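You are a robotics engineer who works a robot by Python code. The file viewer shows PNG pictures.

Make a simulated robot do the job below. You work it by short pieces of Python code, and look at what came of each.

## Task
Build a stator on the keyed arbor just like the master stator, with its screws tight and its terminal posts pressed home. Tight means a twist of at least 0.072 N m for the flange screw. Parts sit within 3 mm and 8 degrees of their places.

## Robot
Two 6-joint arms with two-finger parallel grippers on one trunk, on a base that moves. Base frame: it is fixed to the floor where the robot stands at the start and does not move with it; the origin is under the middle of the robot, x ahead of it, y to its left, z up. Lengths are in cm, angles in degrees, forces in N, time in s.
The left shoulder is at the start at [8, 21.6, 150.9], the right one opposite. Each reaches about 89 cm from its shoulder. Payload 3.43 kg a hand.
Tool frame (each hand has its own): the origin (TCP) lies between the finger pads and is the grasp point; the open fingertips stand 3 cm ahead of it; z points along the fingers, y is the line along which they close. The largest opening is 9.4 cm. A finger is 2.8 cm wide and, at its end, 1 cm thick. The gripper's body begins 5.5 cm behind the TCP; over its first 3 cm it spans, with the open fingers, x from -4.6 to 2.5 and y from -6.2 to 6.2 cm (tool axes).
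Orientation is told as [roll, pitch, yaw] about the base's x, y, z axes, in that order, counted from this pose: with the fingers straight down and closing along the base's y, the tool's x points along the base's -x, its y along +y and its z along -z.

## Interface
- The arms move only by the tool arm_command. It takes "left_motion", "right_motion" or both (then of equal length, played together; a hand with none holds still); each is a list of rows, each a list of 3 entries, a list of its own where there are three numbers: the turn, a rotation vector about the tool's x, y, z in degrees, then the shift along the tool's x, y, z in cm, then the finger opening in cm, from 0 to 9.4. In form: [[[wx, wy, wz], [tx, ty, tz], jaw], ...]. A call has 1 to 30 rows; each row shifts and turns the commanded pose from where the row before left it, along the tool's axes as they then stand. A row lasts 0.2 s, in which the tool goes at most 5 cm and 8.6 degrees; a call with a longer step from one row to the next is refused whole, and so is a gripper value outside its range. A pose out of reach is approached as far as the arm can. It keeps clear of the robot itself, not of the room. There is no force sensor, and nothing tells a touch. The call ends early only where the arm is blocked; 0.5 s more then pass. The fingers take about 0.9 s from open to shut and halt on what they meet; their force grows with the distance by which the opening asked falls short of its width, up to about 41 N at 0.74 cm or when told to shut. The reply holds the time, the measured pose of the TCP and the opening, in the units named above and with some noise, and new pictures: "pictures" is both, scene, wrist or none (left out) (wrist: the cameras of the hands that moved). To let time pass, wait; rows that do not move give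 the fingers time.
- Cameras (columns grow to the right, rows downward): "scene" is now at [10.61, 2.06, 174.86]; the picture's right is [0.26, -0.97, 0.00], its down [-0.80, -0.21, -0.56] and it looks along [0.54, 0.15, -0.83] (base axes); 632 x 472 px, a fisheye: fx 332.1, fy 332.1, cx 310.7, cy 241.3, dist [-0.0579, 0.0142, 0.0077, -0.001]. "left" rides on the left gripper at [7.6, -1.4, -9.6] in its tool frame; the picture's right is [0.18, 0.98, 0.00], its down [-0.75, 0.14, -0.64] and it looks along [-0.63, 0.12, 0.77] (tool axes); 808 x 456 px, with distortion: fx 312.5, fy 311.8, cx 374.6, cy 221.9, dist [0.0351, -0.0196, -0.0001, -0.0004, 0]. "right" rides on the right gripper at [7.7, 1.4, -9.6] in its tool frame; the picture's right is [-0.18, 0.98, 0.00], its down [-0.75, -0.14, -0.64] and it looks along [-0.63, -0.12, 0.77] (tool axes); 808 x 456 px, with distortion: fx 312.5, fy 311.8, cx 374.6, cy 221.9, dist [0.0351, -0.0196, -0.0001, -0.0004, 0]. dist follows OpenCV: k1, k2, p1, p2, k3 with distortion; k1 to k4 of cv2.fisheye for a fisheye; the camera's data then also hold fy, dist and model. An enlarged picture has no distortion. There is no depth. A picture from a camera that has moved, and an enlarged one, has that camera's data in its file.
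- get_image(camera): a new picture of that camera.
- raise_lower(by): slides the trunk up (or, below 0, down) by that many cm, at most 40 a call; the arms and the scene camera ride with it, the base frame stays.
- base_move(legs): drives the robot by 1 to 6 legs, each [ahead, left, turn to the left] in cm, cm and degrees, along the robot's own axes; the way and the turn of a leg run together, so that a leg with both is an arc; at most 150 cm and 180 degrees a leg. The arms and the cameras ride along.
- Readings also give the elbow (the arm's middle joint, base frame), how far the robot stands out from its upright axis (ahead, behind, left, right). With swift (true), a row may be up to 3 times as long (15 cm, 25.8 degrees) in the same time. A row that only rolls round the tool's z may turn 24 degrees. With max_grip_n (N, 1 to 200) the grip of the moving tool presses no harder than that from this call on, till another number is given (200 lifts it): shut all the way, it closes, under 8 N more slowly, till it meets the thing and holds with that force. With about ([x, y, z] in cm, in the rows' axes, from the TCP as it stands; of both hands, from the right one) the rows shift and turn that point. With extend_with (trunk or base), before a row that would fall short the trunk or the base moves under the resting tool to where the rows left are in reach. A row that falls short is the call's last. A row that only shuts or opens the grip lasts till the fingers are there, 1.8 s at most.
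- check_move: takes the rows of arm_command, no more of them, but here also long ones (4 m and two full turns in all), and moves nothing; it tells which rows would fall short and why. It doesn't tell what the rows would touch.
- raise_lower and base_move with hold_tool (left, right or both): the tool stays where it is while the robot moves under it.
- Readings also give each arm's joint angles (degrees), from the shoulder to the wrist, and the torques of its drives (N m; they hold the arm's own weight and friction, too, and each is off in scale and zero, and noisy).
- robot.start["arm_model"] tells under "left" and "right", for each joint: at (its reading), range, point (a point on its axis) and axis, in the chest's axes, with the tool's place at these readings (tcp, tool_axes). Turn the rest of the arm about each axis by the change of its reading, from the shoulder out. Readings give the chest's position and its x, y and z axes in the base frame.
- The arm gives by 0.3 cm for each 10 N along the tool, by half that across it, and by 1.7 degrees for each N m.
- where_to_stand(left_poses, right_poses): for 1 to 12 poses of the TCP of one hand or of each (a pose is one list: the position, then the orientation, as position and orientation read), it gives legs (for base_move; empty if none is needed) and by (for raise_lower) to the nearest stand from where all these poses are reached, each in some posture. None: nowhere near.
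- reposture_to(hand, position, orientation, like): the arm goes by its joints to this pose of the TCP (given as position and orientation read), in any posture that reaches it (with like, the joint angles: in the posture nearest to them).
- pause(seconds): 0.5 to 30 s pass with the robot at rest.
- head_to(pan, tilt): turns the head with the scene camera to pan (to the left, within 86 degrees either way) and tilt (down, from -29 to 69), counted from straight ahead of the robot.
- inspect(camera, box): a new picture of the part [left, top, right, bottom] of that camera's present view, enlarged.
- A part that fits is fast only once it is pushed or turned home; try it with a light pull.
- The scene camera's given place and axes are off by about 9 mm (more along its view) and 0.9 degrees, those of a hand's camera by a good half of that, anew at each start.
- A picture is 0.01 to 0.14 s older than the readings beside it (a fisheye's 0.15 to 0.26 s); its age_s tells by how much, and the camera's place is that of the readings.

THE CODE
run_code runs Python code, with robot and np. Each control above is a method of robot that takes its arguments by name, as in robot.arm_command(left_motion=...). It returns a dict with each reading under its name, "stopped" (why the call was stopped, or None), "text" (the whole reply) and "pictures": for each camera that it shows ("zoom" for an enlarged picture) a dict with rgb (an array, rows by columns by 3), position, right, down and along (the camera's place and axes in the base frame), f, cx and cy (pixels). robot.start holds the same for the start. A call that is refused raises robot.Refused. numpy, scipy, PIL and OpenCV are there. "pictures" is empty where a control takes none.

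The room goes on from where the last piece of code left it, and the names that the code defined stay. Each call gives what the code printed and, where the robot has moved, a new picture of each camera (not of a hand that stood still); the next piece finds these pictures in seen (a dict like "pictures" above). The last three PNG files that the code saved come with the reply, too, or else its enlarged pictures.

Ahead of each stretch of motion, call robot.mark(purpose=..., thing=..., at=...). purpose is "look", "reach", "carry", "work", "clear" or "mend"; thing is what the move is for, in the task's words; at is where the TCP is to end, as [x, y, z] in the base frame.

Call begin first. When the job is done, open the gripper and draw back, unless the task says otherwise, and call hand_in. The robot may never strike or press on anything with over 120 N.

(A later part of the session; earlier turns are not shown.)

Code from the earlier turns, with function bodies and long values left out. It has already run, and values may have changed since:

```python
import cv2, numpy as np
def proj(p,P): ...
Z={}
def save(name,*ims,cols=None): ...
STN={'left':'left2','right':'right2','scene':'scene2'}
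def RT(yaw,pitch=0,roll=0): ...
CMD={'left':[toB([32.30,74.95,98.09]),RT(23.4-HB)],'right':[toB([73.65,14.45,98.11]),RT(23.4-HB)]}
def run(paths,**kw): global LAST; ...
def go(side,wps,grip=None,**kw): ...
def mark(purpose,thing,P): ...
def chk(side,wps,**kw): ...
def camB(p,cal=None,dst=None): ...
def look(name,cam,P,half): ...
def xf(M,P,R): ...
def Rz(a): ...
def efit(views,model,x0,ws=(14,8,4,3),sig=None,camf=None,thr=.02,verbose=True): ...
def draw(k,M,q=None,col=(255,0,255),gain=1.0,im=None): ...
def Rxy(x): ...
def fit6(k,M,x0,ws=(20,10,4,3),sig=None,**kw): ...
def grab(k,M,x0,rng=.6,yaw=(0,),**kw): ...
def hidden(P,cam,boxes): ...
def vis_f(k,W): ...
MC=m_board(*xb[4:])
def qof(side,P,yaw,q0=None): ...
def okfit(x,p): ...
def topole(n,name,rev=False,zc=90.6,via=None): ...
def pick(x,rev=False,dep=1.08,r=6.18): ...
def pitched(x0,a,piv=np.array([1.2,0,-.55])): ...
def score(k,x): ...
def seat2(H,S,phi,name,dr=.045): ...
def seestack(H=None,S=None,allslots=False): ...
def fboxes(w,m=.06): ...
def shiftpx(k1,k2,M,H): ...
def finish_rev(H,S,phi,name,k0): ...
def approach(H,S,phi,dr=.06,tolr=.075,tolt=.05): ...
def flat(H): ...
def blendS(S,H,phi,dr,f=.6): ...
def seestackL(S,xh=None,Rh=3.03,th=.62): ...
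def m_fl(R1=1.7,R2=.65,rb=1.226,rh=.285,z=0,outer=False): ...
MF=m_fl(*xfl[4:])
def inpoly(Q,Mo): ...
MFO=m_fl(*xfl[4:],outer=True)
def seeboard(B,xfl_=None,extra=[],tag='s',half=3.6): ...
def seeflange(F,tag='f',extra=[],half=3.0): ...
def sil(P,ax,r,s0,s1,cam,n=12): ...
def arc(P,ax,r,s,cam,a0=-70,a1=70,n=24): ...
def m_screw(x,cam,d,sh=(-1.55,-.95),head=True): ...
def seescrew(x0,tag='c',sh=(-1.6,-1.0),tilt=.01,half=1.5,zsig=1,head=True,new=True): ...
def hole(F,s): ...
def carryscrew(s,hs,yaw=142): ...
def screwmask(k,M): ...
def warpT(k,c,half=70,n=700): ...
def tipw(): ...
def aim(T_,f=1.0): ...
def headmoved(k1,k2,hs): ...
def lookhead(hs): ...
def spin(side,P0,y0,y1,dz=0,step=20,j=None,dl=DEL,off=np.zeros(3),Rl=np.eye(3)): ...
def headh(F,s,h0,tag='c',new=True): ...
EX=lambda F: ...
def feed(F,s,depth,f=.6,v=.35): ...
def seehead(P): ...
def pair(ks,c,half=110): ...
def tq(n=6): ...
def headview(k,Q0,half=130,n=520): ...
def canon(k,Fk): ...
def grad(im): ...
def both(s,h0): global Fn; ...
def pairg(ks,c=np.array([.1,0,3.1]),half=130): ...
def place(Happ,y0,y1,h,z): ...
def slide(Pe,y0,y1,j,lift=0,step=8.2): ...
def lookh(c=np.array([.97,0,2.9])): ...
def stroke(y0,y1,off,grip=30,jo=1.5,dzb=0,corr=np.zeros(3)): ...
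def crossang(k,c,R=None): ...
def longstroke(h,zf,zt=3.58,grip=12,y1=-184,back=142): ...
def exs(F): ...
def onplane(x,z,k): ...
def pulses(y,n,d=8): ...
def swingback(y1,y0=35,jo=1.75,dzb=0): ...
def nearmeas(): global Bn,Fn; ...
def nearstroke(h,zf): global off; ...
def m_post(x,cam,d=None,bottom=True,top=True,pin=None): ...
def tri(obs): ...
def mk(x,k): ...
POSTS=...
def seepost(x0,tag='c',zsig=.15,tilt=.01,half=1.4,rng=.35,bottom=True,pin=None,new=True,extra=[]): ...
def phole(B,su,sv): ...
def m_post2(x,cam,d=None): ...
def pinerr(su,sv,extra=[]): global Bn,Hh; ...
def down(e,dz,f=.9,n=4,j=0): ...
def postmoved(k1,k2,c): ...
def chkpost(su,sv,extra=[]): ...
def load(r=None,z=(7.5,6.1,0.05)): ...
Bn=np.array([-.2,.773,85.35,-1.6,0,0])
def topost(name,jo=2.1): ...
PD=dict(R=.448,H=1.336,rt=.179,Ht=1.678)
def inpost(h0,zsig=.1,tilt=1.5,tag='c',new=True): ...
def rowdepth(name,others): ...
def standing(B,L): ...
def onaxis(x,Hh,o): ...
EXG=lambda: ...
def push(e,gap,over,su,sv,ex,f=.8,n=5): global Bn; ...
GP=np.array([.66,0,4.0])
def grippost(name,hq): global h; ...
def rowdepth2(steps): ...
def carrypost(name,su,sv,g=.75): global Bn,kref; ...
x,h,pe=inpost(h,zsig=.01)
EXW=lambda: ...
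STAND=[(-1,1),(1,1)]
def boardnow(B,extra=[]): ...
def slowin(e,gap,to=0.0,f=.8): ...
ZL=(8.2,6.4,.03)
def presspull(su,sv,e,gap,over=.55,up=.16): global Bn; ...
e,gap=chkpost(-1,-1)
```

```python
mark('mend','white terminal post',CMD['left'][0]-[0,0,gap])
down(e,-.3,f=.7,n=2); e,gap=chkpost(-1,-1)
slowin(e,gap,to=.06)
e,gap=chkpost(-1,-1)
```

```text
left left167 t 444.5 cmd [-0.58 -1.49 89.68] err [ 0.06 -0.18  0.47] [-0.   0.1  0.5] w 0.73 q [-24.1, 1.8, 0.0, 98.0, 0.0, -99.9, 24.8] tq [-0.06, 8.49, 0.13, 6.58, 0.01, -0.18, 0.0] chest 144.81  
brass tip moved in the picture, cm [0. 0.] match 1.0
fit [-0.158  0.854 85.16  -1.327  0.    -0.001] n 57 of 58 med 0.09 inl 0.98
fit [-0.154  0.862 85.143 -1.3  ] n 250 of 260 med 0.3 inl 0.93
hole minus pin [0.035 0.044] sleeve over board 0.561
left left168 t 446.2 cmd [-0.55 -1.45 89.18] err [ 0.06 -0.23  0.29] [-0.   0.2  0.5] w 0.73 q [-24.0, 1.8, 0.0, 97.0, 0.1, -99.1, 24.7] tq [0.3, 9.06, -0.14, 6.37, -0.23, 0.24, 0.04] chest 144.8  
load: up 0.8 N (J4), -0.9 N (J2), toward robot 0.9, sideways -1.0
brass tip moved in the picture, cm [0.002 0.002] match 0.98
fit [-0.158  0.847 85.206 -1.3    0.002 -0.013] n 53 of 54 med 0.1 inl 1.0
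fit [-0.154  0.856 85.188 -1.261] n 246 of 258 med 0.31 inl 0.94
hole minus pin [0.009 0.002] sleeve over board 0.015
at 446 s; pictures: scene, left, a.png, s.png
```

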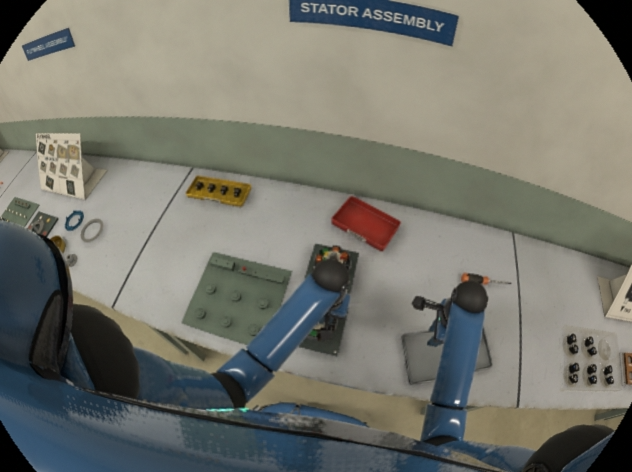

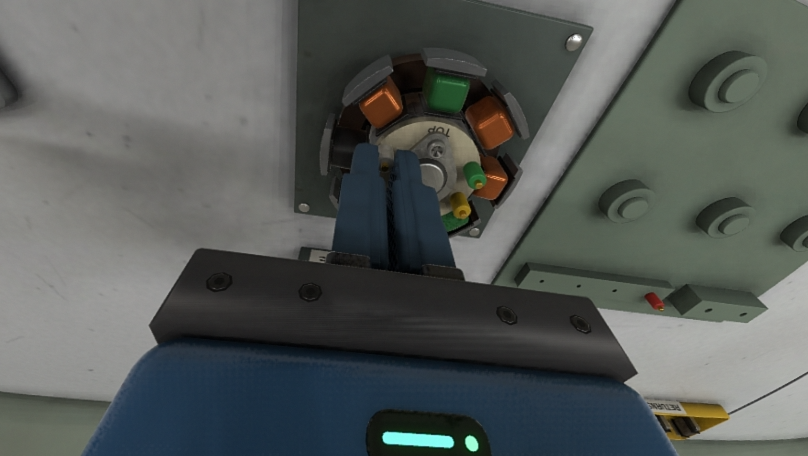

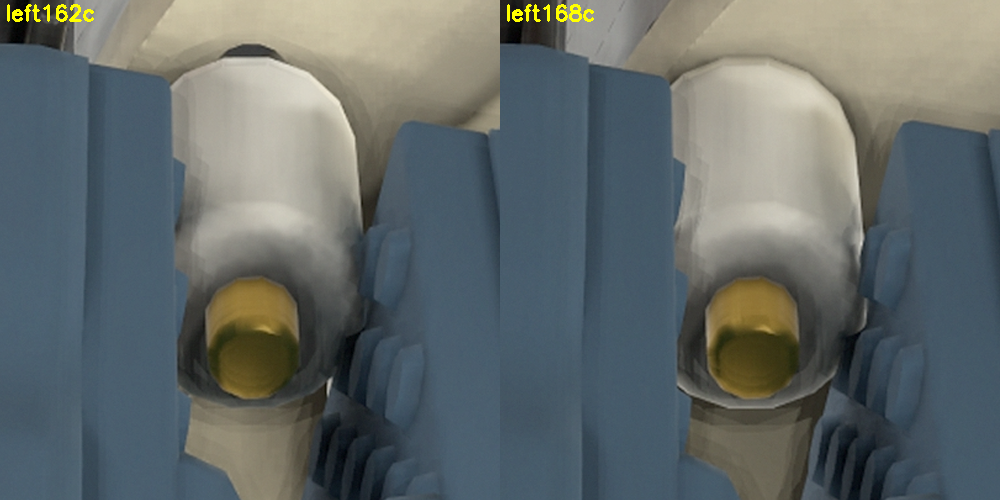

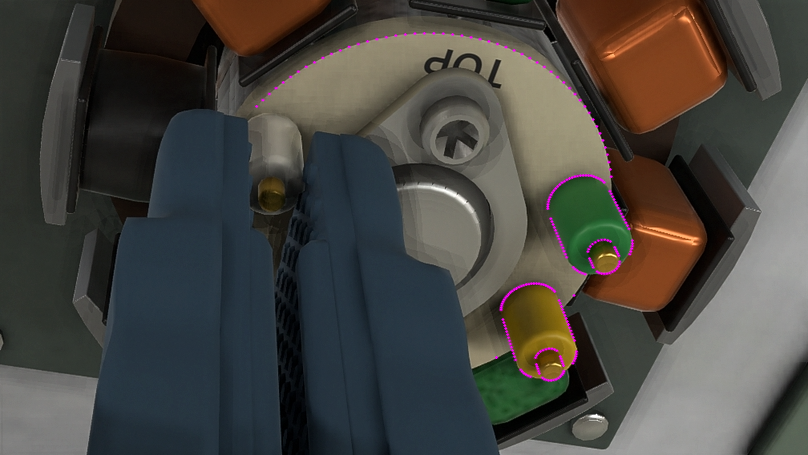

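```python
R=CMD['left'][1]
down(np.array([-.05,-.02]),.58,f=1,n=3); load(z=ZL)
down(np.array([.03,0]),-.58-.05,f=1,n=4); load(z=ZL); Bn[2]=(CMD['left'][0]+R@h)[2]-.03; e,gap=chkpost(-1,-1)
```

```text
left left169 t 447.1 cmd [-0.6  -1.47 88.6 ] err [ 0.12 -0.22  0.86] [-0.   0.3  0.5] w 0.73 q [-23.9, 2.1, 0.0, 96.5, 0.1, -99.0, 24.6] tq [0.0, 5.82, -0.64, 1.87, -0.24, 1.19, 0.06] chest 144.93  
load: up 18.4 N (J4), 14.7 N (J2), toward robot 5.0, sideways -1.0
left left170 t 448.2 cmd [-0.57 -1.47 89.23] err [ 0.08 -0.21  0.24] [-0.   0.2  0.5] w 0.73 q [-24.0, 1.8, 0.0, 97.1, 0.0, -99.0, 24.7] tq [-0.71, 8.4, -0.23, 5.88, 0.01, 0.2, 0.09] chest 144.83  
load: up 2.2 N (J4), 0.6 N (J2), toward robot 0.7, sideways 0.0
brass tip moved in the picture, cm [0.    0.002] match 0.98
fit [-0.181  0.828 85.256 -1.261 -0.002 -0.005] n 53 of 54 med 0.1 inl 1.0
fit [-0.174  0.839 85.232 -1.21 ] n 245 of 258 med 0.32 inl 0.91
hole minus pin [0.011 0.004] sleeve over board 0.021
at 448 s; pictures: scene, a.png, s.png
```

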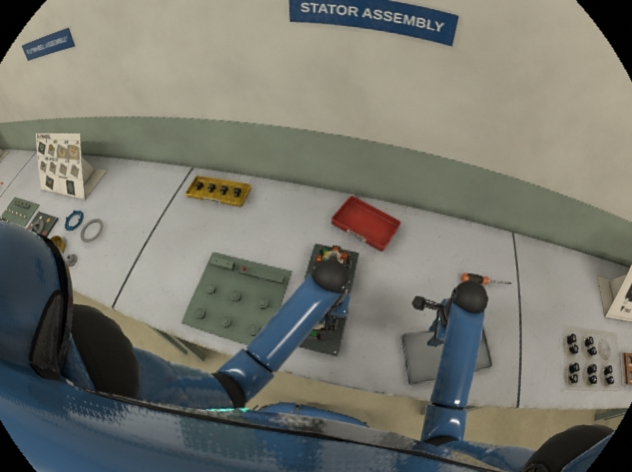

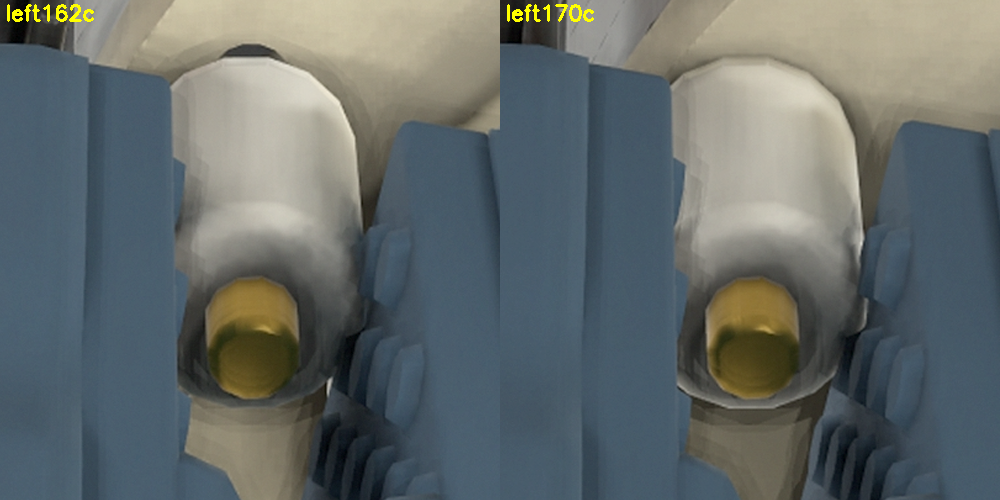

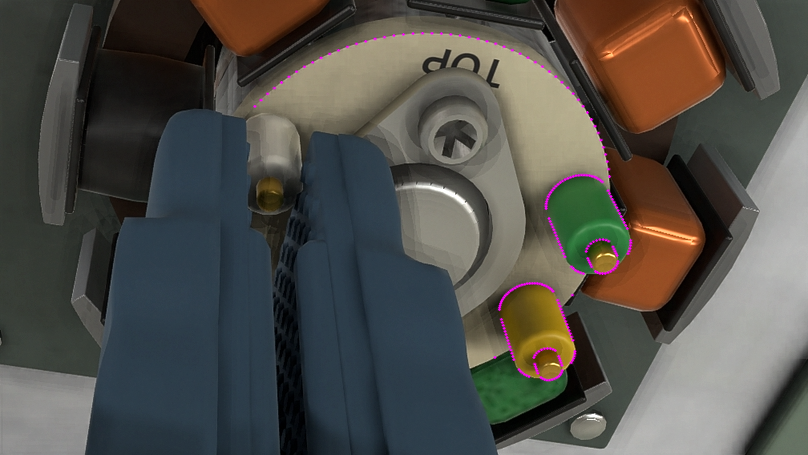

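```python
down(np.array([-.01,0]),-.07,f=1,n=1); load(z=ZL); Bn[2]+=.06; e,gap=chkpost(-1,-1)
```

```text
left left171 t 448.7 cmd [-0.58 -1.47 89.3 ] err [ 0.08 -0.21  0.17] [-0.1  0.2  0.5] w 0.73 q [-24.0, 1.7, 0.0, 97.2, 0.1, -99.0, 24.7] tq [0.8, 7.88, -0.39, 7.29, -0.5, -0.53, 0.03] chest 144.83  
load: up -4.7 N (J4), -3.0 N (J2), toward robot -2.4, sideways -2.2
brass tip moved in the picture, cm [0.002 0.004] match 0.98
fit [-0.19   0.827 85.327 -1.21   0.001 -0.005] n 53 of 54 med 0.11 inl 1.0
fit [-0.183  0.838 85.303 -1.204] n 243 of 258 med 0.29 inl 0.94
hole minus pin [0.012 0.003] sleeve over board 0.02
at 449 s; pictures: scene, a.png, s.png
```

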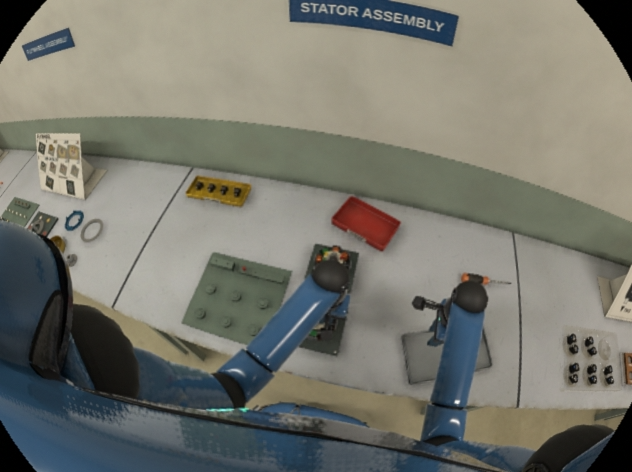

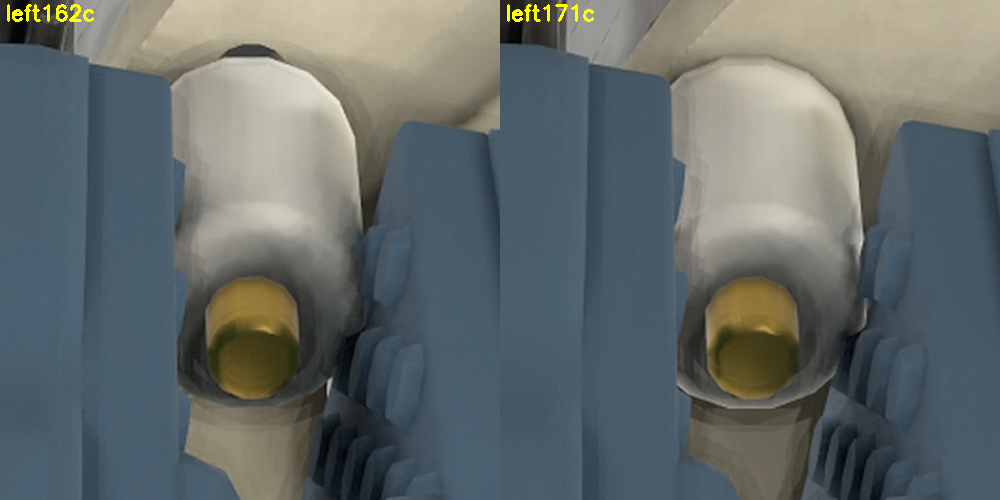

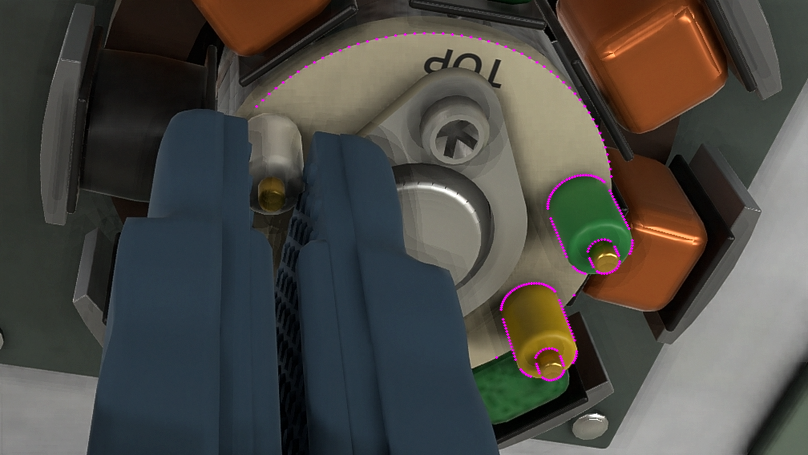

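```python
P,R=CMD['left']; P=P.copy()+[.02,-.02,-.17]
mark('clear','white terminal post',P+[0,0,2])
run({'left':[(P,R,0),(P,R,1.6)]})
def topost(name,jo=2.1):
    P,R=CMD['left']; P=P.copy(); T_=POSTS[name]-RT(0)@GP+[0,0,.9]
    mark('reach',name+' terminal post',T_-[0,0,.9])
    go('left',[(P+[0,0,2.8],0,1.6),(np.r_[P[:2]*.68+T_[:2]*.32,P[2]+2.4],0,jo),(T_+[-.3,-.5,2.2],0,jo),(T_+[0,0,.8],0,jo),(T_,0,jo)],v=3.2,blend=1.2)
    return seepost(POSTS[name])
POSTS['red']=np.array([10.58,26.37,81.12])
x,hq=topost('red')
```

```text
left left172 t 449.6 cmd [-0.56 -1.49 89.13] err [ 0.15 -0.12  0.15] [-0.   0.3  0.5] w 1.64 q [-24.0, 1.8, 0.0, 96.9, 0.1, -98.8, 24.7] tq [-0.44, 8.13, 0.07, 6.65, -0.03, -0.08, 0.05] chest 144.83  
left left173 t 452.6 cmd [11.24 26.37 86.02] err [ 0.04 -0.13  0.05] [-0.   0.3  0.5] w 2.12 q [16.1, 19.5, 0.0, 67.7, 0.0, -87.3, -15.4] tq [-0.74, 12.57, -0.43, 6.59, -0.02, -0.17, 0.06] chest 144.84  
fit [10.505 26.378 81.242  0.     0.   ] n 99 of 102 med 0.28 inl 0.93
post [10.505 26.378 81.242] in tool [0.735 0.008 4.778]
at 453 s; pictures: scene, left, c.png
```

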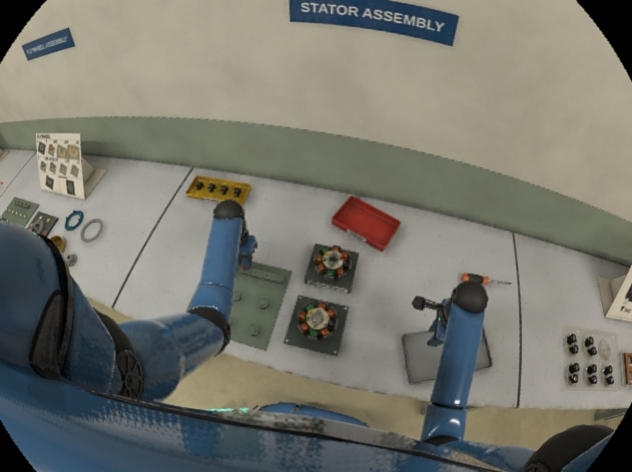

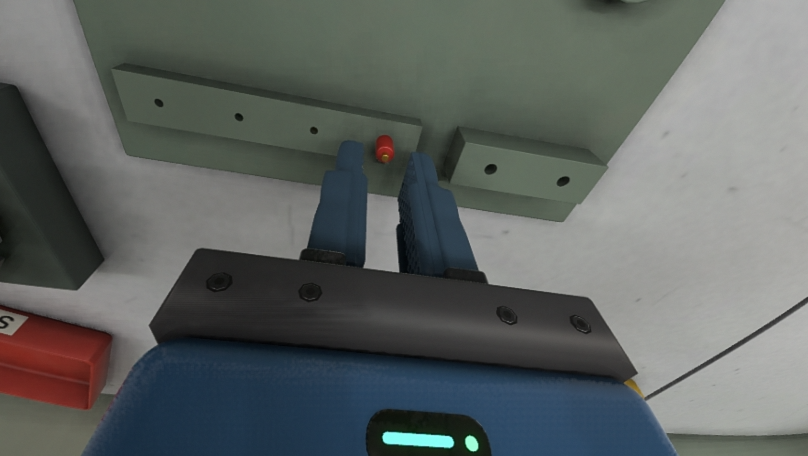

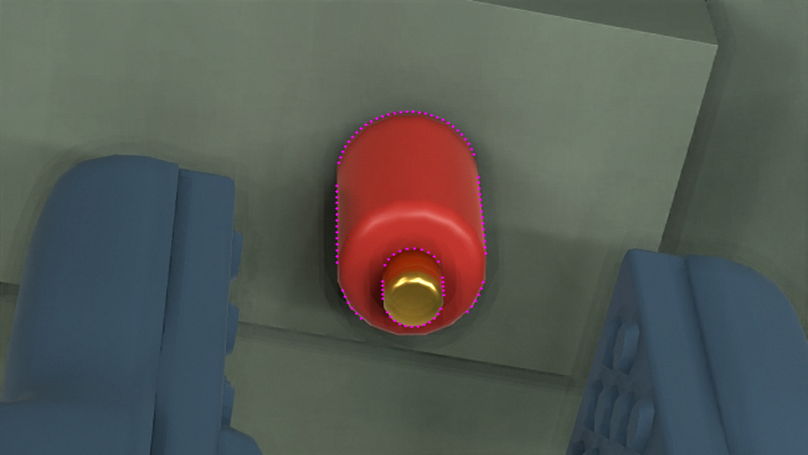

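```python
grippost('red',hq)
hr=rowdepth2([-1,-2,-3])
x_,h_,pe_=inpost(np.r_[h[:2],hr[2]],zsig=.5)
x,h,pe=inpost(np.r_[h[:2],hr[2]],zsig=.02,new=False)
assert .65<LAST['left_width']<.9 and 3.85<h[2]<4.25 and .45<h[0]<.85
h=(h*.8+h_*.2); pe=(pe*.8+pe_*.2)
B0=np.array([-.2,.81,85.17,-1.25,0,0]); STAND=[(-1,1),(1,1),(-1,-1)]
carrypost('red',1,-1)
x,h,pe=inpost(h,zsig=.01); kref=STN['left']+'c'
e,gap=pinerr(1,-1)
```

```text
left left174 t 454.5 cmd [11.2  26.37 85.24] err [-0.04 -0.09  0.23] [ 0.1 -0.2  0.3] w 0.7 q [16.1, 19.1, 0.0, 67.0, -0.1, -85.9, -15.4] tq [0.02, 12.13, 0.25, 6.05, 0.11, -0.27, 0.06] chest 144.84  
fit [10.505 26.404 81.243 -0.018  0.198] n 90 of 90 med 0.13 inl 1.0
row in tool [0.691 0.036 3.999]
inliers 64 of 78 tilt [-0.054  0.156] post in tool [ 0.731 -0.018  4.044] pin end [ 0.731 -0.019  4.344]
inliers 62 of 78 tilt [-0.057 -0.02 ] post in tool [ 0.75  -0.025  4.   ] pin end [ 0.75  -0.025  4.3  ]
left left175 t 458.2 cmd [ 1.45 -1.51 89.93] err [ 0.08 -0.18  0.22] [ 0.1 -0.2  0.3] w 0.71 q [-22.9, 4.6, 0.0, 94.9, -0.2, -99.3, 23.6] tq [-0.3, 8.37, -0.1, 6.7, 0.09, -0.01, -0.01] chest 144.84  
inliers 64 of 81 tilt [-0.093  0.048] post in tool [ 0.744 -0.008  4.009] pin end [ 0.744 -0.008  4.309]
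fit [-0.213  0.797 85.323 -1.288 -0.022  0.048] n 84 of 88 med 0.15 inl 0.98
fit [-0.213  0.8   85.322 -1.172] n 360 of 388 med 0.24 inl 0.95
hole minus pin [-0.012 -0.024] sleeve over board 0.598
at 458 s; pictures: scene, left, b.png, c.png, s.png
```

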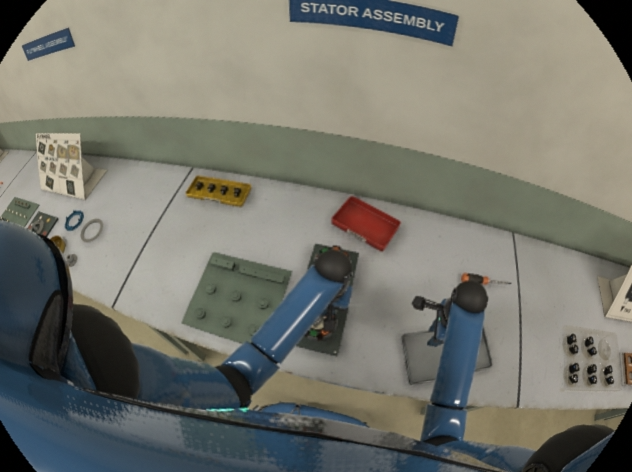

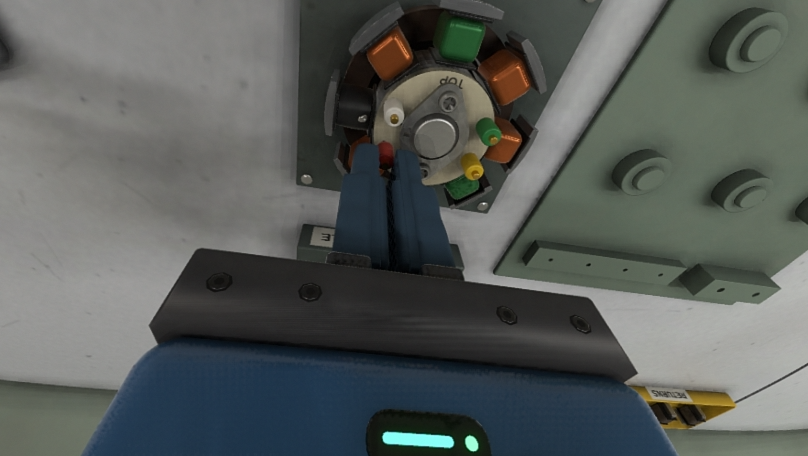

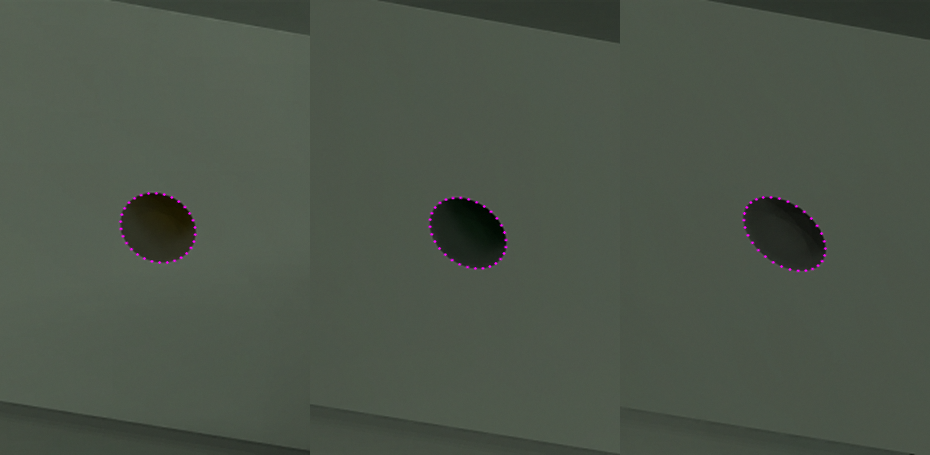

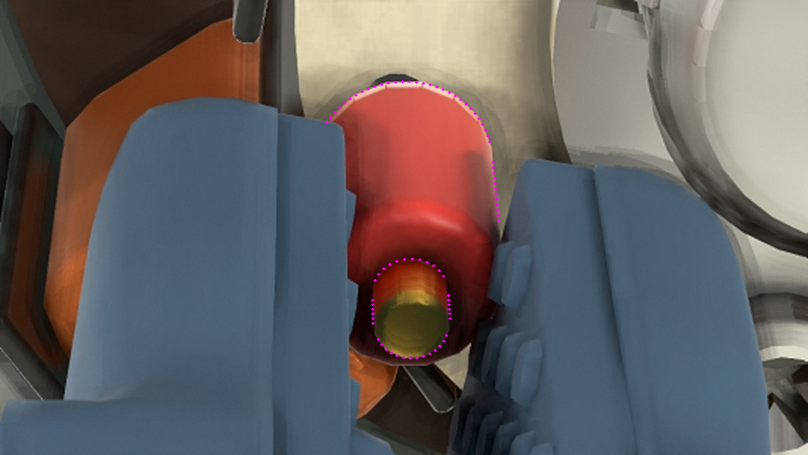

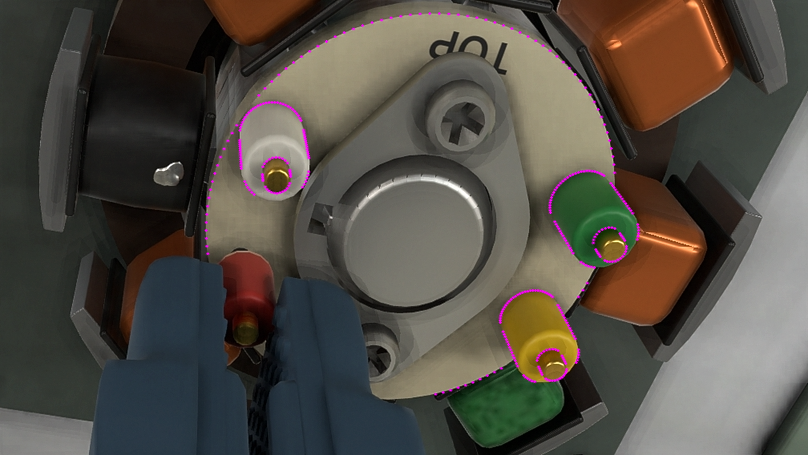

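```python
ZL=(8.4,6.4,.0)
mark('work','red terminal post',CMD['left'][0]-[0,0,gap])
slowin(e,gap,to=-.08)
e,gap=chkpost(1,-1)
```

```text
left left176 t 460.3 cmd [ 1.44 -1.53 89.25] err [-0.01 -0.14  0.28] [ 0.1 -0.1  0.3] w 0.71 q [-22.9, 4.6, 0.0, 93.9, -0.1, -98.5, 23.6] tq [0.18, 9.56, -0.18, 6.3, 0.01, 0.33, 0.05] chest 144.84  
load: up 1.4 N (J4), -0.9 N (J2), toward robot 1.4, sideways 0.0
brass tip moved in the picture, cm [-0.004 -0.002] match 0.99
fit [-0.183  0.82  85.139 -1.172 -0.02   0.037] n 74 of 78 med 0.14 inl 0.96
fit [-0.183  0.824 85.135 -1.154] n 352 of 384 med 0.27 inl 0.94
hole minus pin [0.028 0.019] sleeve over board 0.107
at 460 s; pictures: scene, left, a.png, s.png
```

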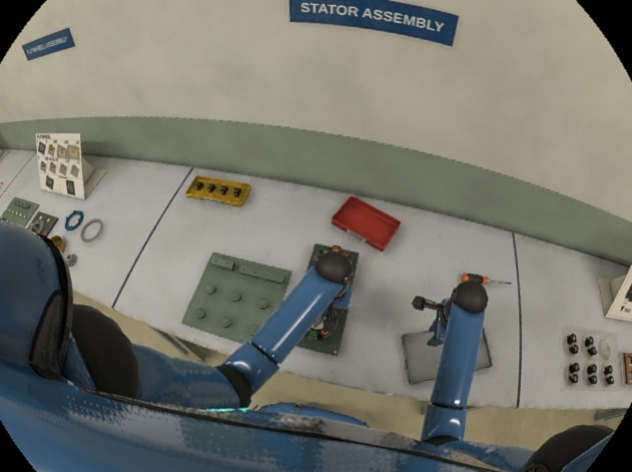

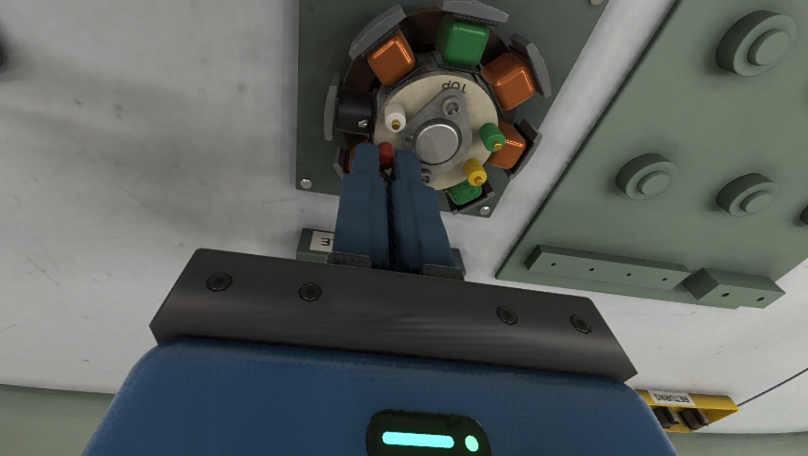

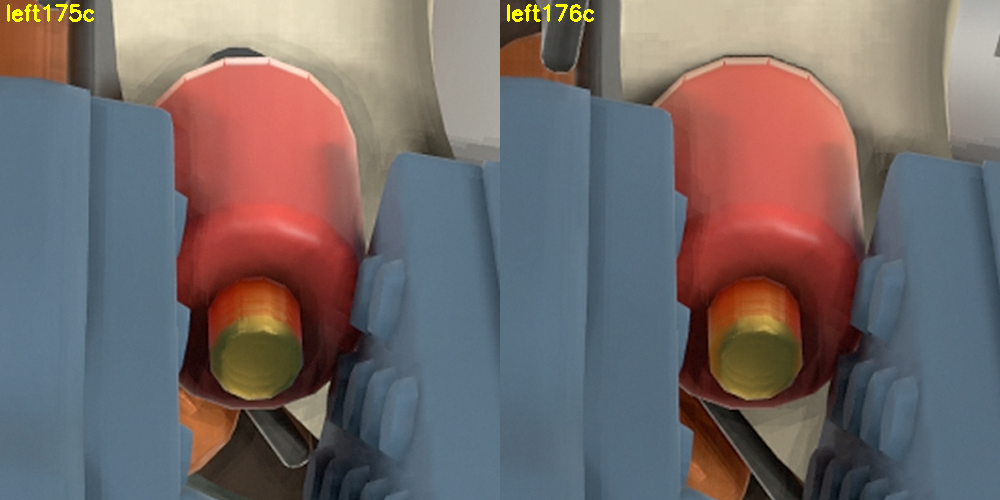

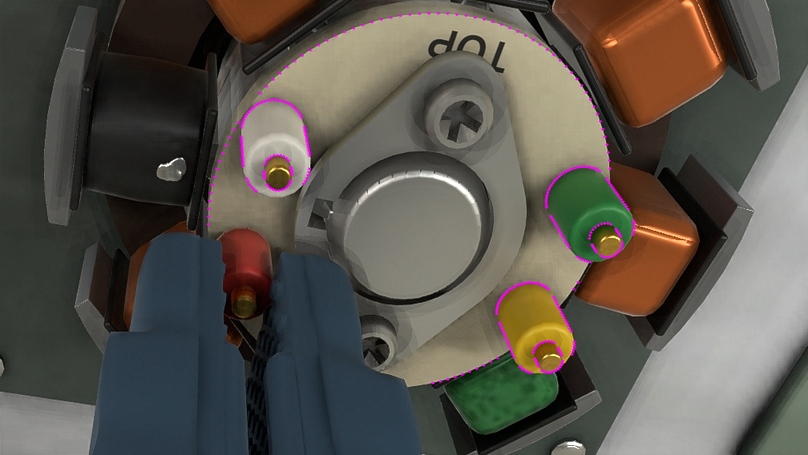

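```python
e,gap=presspull(1,-1,e*.5,gap,over=.52,up=.17)
```

```text
left left177 t 462.0 cmd [ 1.42 -1.52 88.62] err [-0.01 -0.15  0.86] [ 0.2 -0.2  0.3] w 0.71 q [-23.0, 4.8, 0.0, 93.5, -0.2, -98.3, 23.6] tq [-0.82, 6.07, -0.23, 2.46, 0.24, 0.91, 0.07] chest 144.76  
load: up 15.6 N (J4), 12.8 N (J2), toward robot 4.0, sideways 1.0
brass tip moved in the picture, cm [0.007 0.012] match 0.98
fit [-0.196  0.833 84.564 -1.155 -0.022  0.055] n 74 of 78 med 0.15 inl 0.96
fit [-0.195  0.837 84.559 -1.119] n 361 of 384 med 0.25 inl 0.95
hole minus pin [0.038 0.026] sleeve over board 0.056
left left178 t 463.1 cmd [ 1.45 -1.52 89.31] err [-0.09 -0.15  0.24] [ 0.1 -0.2  0.3] w 0.7 q [-23.0, 4.4, 0.0, 94.1, -0.2, -98.4, 23.6] tq [-0.21, 10.88, -0.27, 8.34, 0.01, 0.0, 0.01] chest 144.82  
load: up -6.3 N (J4), -6.9 N (J2), toward robot 0.0, sideways 0.0
brass tip moved in the picture, cm [-0.018  0.021] match 0.99
fit [-0.167  0.807 85.275 -1.119 -0.022  0.05 ] n 74 of 79 med 0.16 inl 0.97
fit [-0.167  0.81  85.274 -1.104] n 361 of 384 med 0.29 inl 0.95
hole minus pin [ 0.036 -0.001] sleeve over board 0.03
at 463 s; pictures: scene, a.png, s.png
```

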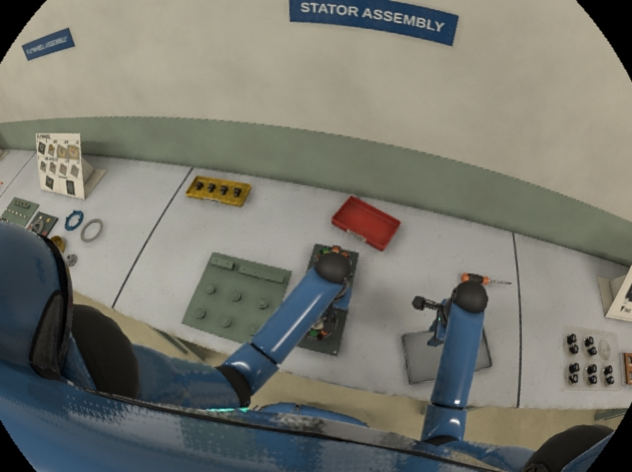

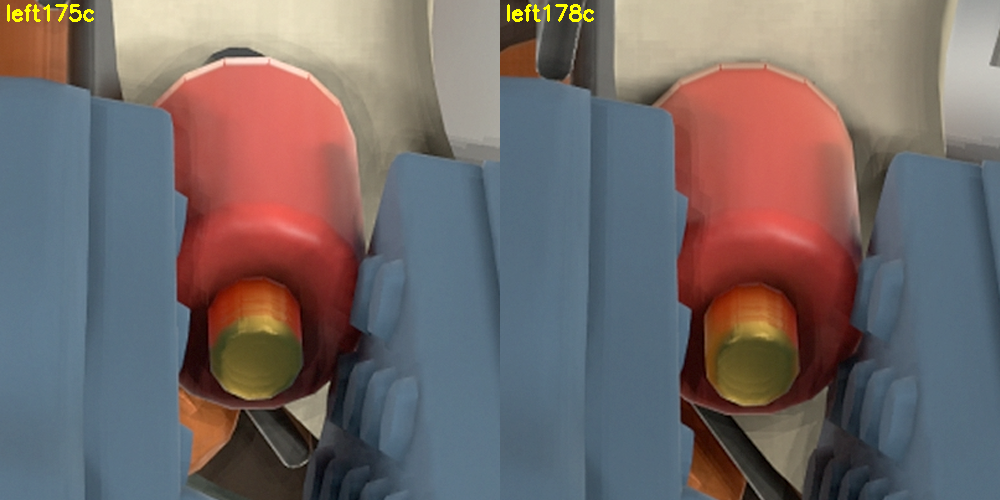

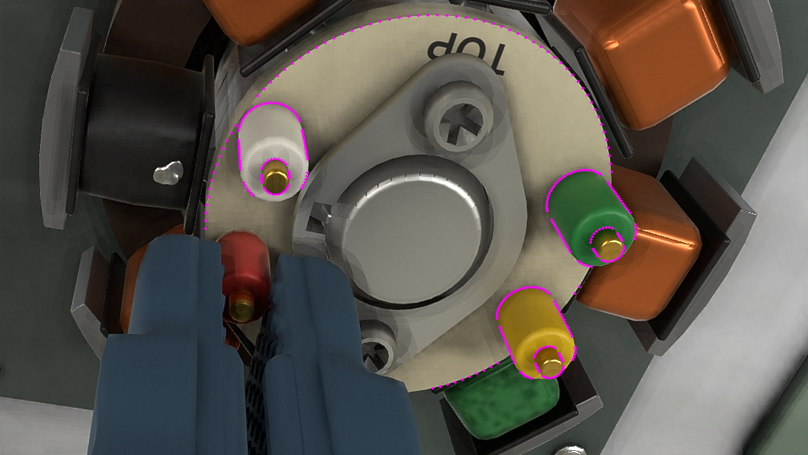

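```python
P,R=CMD['left']; P=P.copy()+[0,0,-.22]
T_=np.array([4.5,9.5,95.5]); print(chk('left',[(T_,RT(0),6)]) if False else qof('left',T_,0))
mark('clear','red terminal post',T_)
run({'left':[(P,R,0),(P,R,1.6)]})
go('left',[(P+[0,0,3.6],0,1.6),(T_,0,6.0)],v=2.6,blend=1.5)
k=STN['left']+'s'; look(k,'left',np.array([-.2,.8,85.0]),6); save('a',Z[k]['rgb'])
k2=STN['left']+'m'; look(k2,'left',np.array([15.5,.8,85.5]),6.5); save('b',Z[k2]['rgb'])
```

```text
(array([  -6.,    6.,    0.,  103.,    0., -109.,    6.]), np.float64(0.0))
left left179 t 464.0 cmd [ 1.45 -1.52 89.09] err [-0.16 -0.18  0.45] [-0.   0.2  0.4] w 1.61 q [-22.9, 4.6, 0.0, 93.8, 0.1, -98.6, 23.6] tq [0.13, 9.63, 0.07, 6.32, 0.09, -0.11, 0.01] chest 144.84  
left left180 t 466.1 cmd [ 4.5  9.5 95.5] err [ 0.06 -0.11  0.25] [-0.3 -0.   0.3] w 6.03 q [-5.8, 6.1, 0.0, 103.2, 0.2, -109.4, 6.5] tq [-0.47, 9.52, -0.19, 6.45, -0.01, -0.14, 0.15] chest 144.84
at 466 s; pictures: scene, left, a.png, b.png
```

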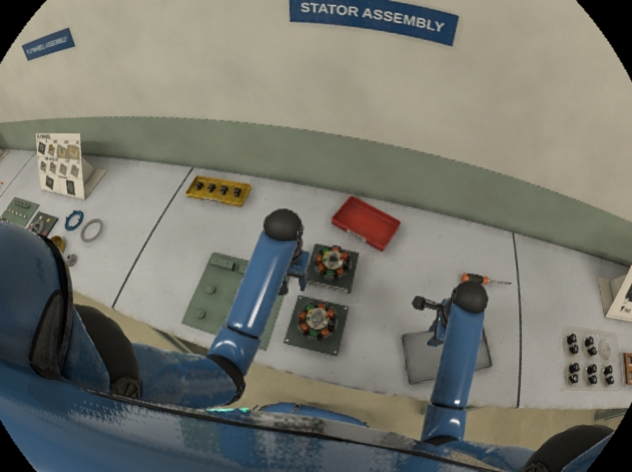

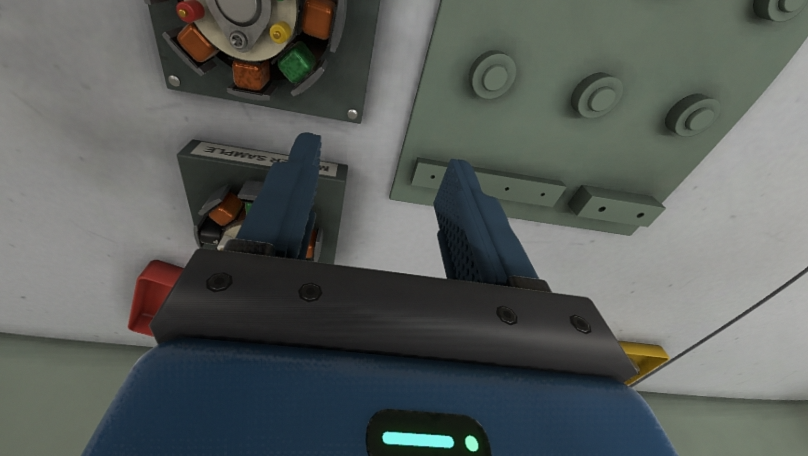

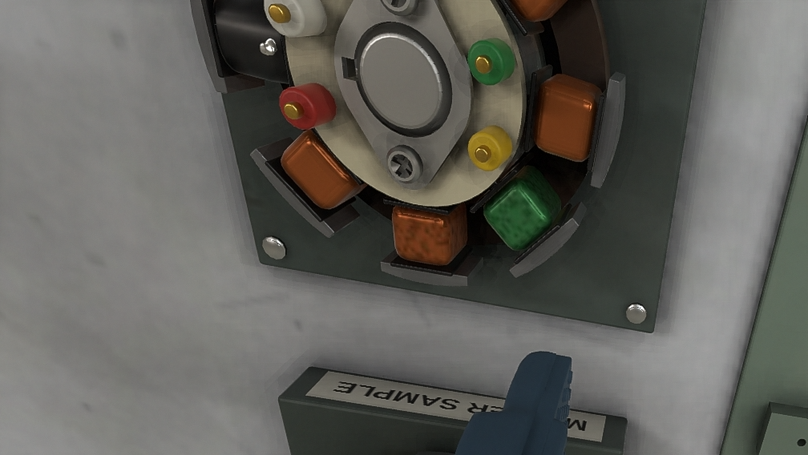

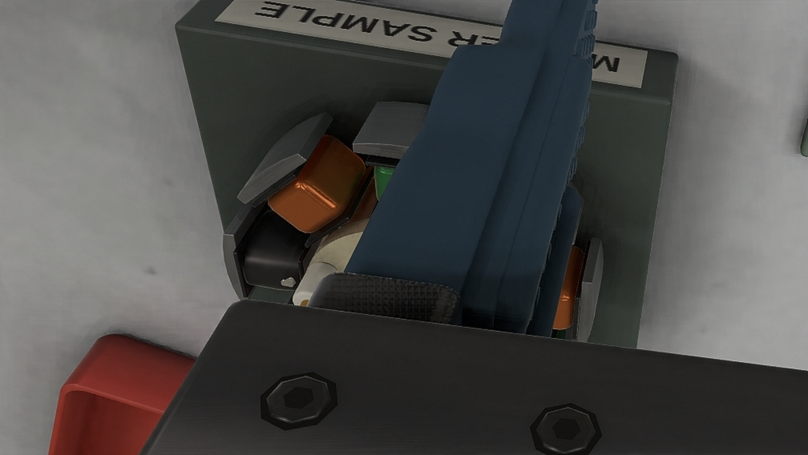

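```python
r=robot.inspect(camera='scene',box=[285,232,370,362]); im=r['pictures']['zoom']['rgb']; print(im.shape)
A_=robot.inspect(camera='scene',box=[293,296,343,346])['pictures']['zoom']['rgb']; B_=robot.inspect(camera='scene',box=[308,238,358,288])['pictures']['zoom']['rgb']
save('a',np.hstack([cv2.resize((255*(i/255.)**.75).astype(np.uint8),(700,700),interpolation=cv2.INTER_CUBIC) for i in (A_,B_)]))
k=STN['left']+'t'; look(k,'left',np.array([.6,.8,85.6]),3.3); o=camB(Z[k])['position']
x0=np.array([-.2,.8,85.2,-1.1]); ALL=[(-1,1),(1,1),(-1,-1),(1,-1)]
W=xf(MC,x0[:3],Rz(x0[3])); m=(np.linalg.norm(MC[:,:2],axis=1)>2.75)&~hidden(W[:,:3],o,standing(x0,ALL)); uv=proj(camB(Z[k]),W[:,:3]); m&=(uv[:,1]>5)
Mall=np.concatenate([MC[m]]+[m_post(np.r_[a*.959,b*2.319,0,0,0],Rz(1.1)@(o-x0[:3]),PD) for a,b in ALL]+[xf(MF,np.array([0,0,.31]),np.eye(3))])
xb=fit6(k,Mall,grab(k,Mall,x0,rng=.5),ws=(6,4,2.5),sig=[1,1,1,1,.3,.3]); save('b',draw(k,xf(Mall,xb[:3],Rxy(xb)),gain=1.2))
for n,(a,b) in dict(green=(-1,1),yellow=(1,1),white=(-1,-1),red=(1,-1)).items():
    Hh=phole(xb,a,b); xp=efit([k],lambda x,k:m_post(np.r_[x,0,0],o,PD),Hh,ws=(4,3,2.5),sig=[1,1,.2],verbose=False); print(n,'off its place',(xp-Hh).round(3))
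save('c',robot.get_image(camera='scene')['pictures']['scene']['rgb'])
```

```text
(632, 632, 3)
fit [-0.225  0.888 85.155 -1.053  0.109 -0.134] n 497 of 798 med 0.48 inl 0.77
green off its place [ 0.005 -0.021 -0.05 ]
yellow off its place [ 0.002 -0.009 -0.004]
white off its place [0. 0. 0.]
red off its place [ 0.022 -0.058 -0.108]
at 466 s; pictures: a.png, b.png, c.png
```

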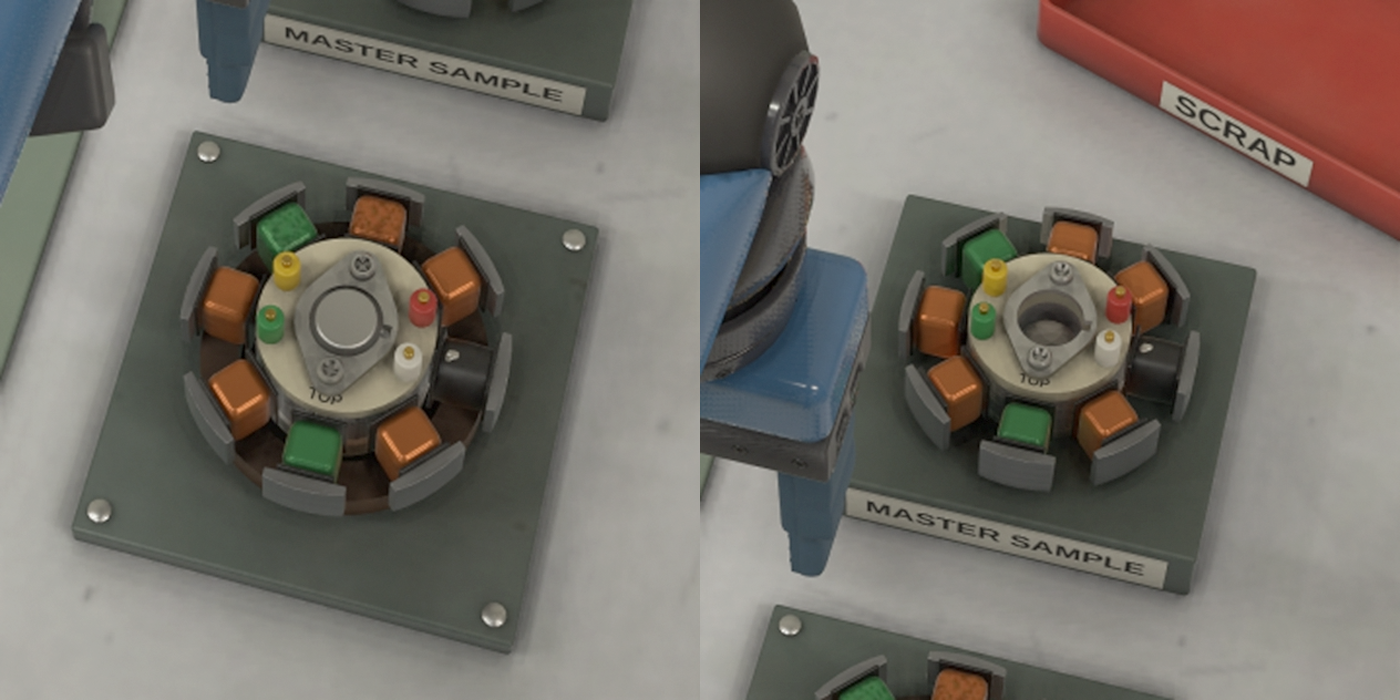

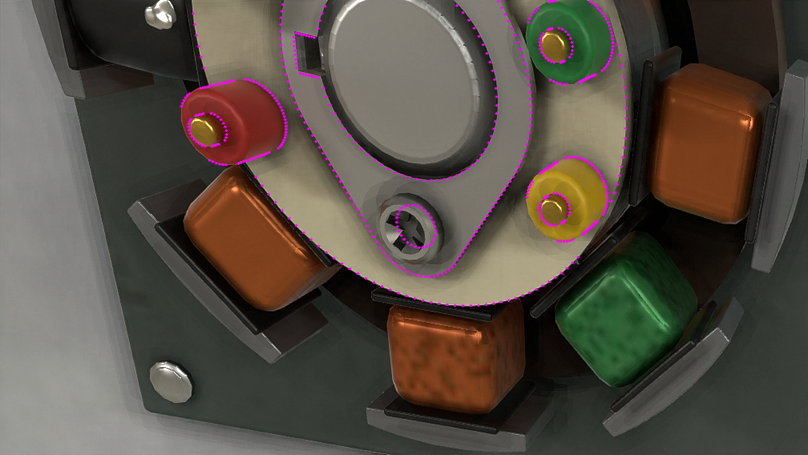

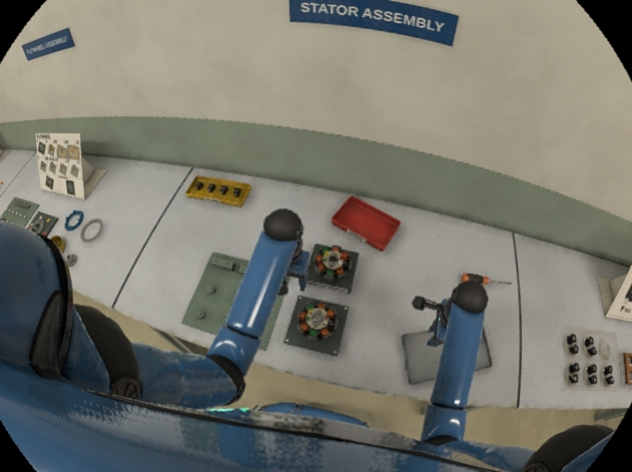

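```python
A_=robot.inspect(camera='scene',box=[182,160,258,222])['pictures']['zoom']['rgb']; B_=robot.inspect(camera='scene',box=[326,188,406,254])['pictures']['zoom']['rgb']
save('a',np.hstack([cv2.resize(i,(760,620),interpolation=cv2.INTER_CUBIC) for i in (A_,B_)]))
print([ (k,Z[k]['cam']) for k in list(Z)[:45]])
```

```text
[('r1_tray', 'right'), ('r1_tray2', 'right'), ('r1_master', 'right'), ('l1_a', 'left'), ('l1_b', 'left'), ('l1_c', 'left'), ('s1_master', 'scene'), ('s1_arbor', 'scene'), ('s1_plate', 'scene'), ('za', 'scene'), ('zm', 'scene'), ('zp', 'scene'), ('za2', 'right'), ('zm2', 'right'), ('zm4', 'right'), ('zt2', 'right'), ('zm3', 'left'), ('zp3', 'left'), ('full1_scene', 'scene'), ('full1_right', 'right'), ('full1_left', 'left'), ('lf1', 'left'), ('lf2', 'left'), ('rf1', 'right'), ('rf2', 'right'), ('full_scene2', 'scene'), ('full_left2', 'left'), ('full_right2', 'right'), ('l2_a', 'left'), ('l2_b', 'left'), ('l2_c', 'left'), ('r2_arbor', 'right'), ('s2_plate', 'scene'), ('s2_arbor', 'scene'), ('s2_master', 'scene'), ('s2_lam', 'scene'), ('r2_master', 'right'), ('r2_L3', 'right'), ('full_left3', 'left'), ('full_right3', 'right'), ('l3_g', 'left'), ('l3_L3', 'left'), ('l3_f', 'left'), ('l3_m', 'left'), ('l3_fa', 'left')]
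at 466 s; pictures: a.png
```

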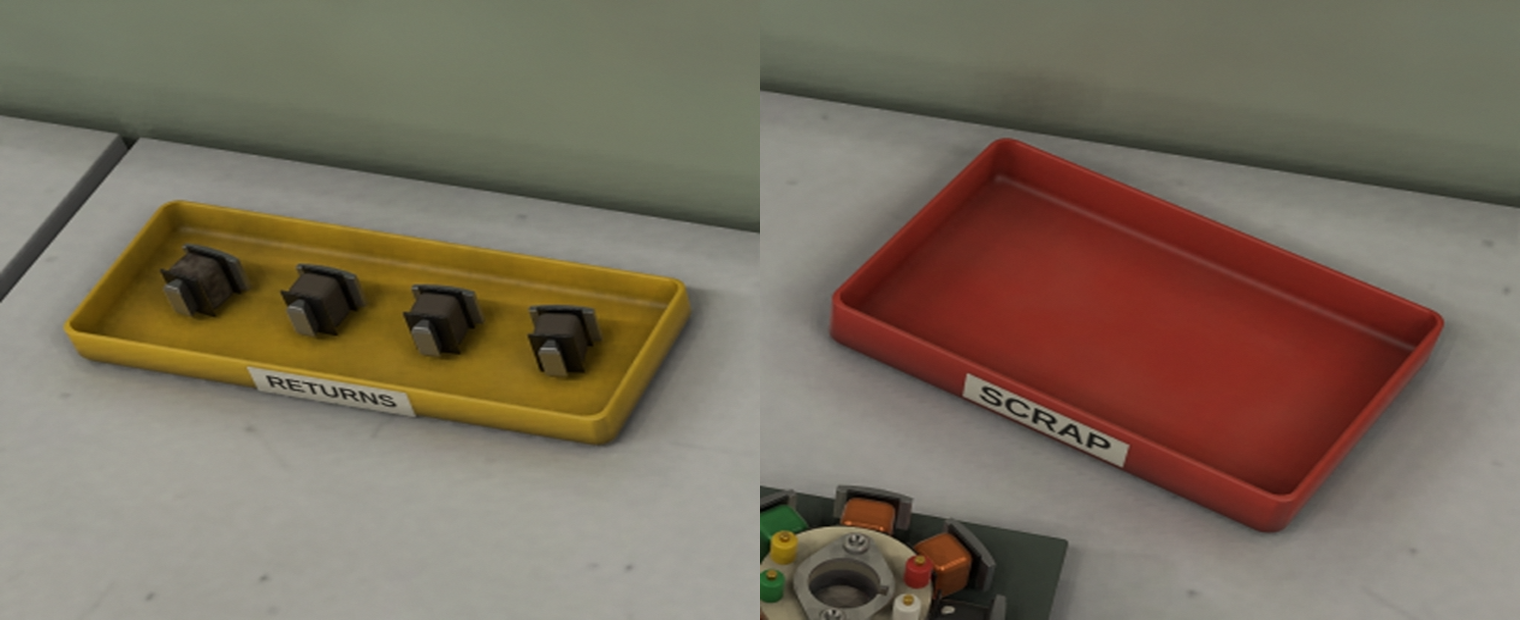

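Request:
hand_in()

```text
Handed in.
```

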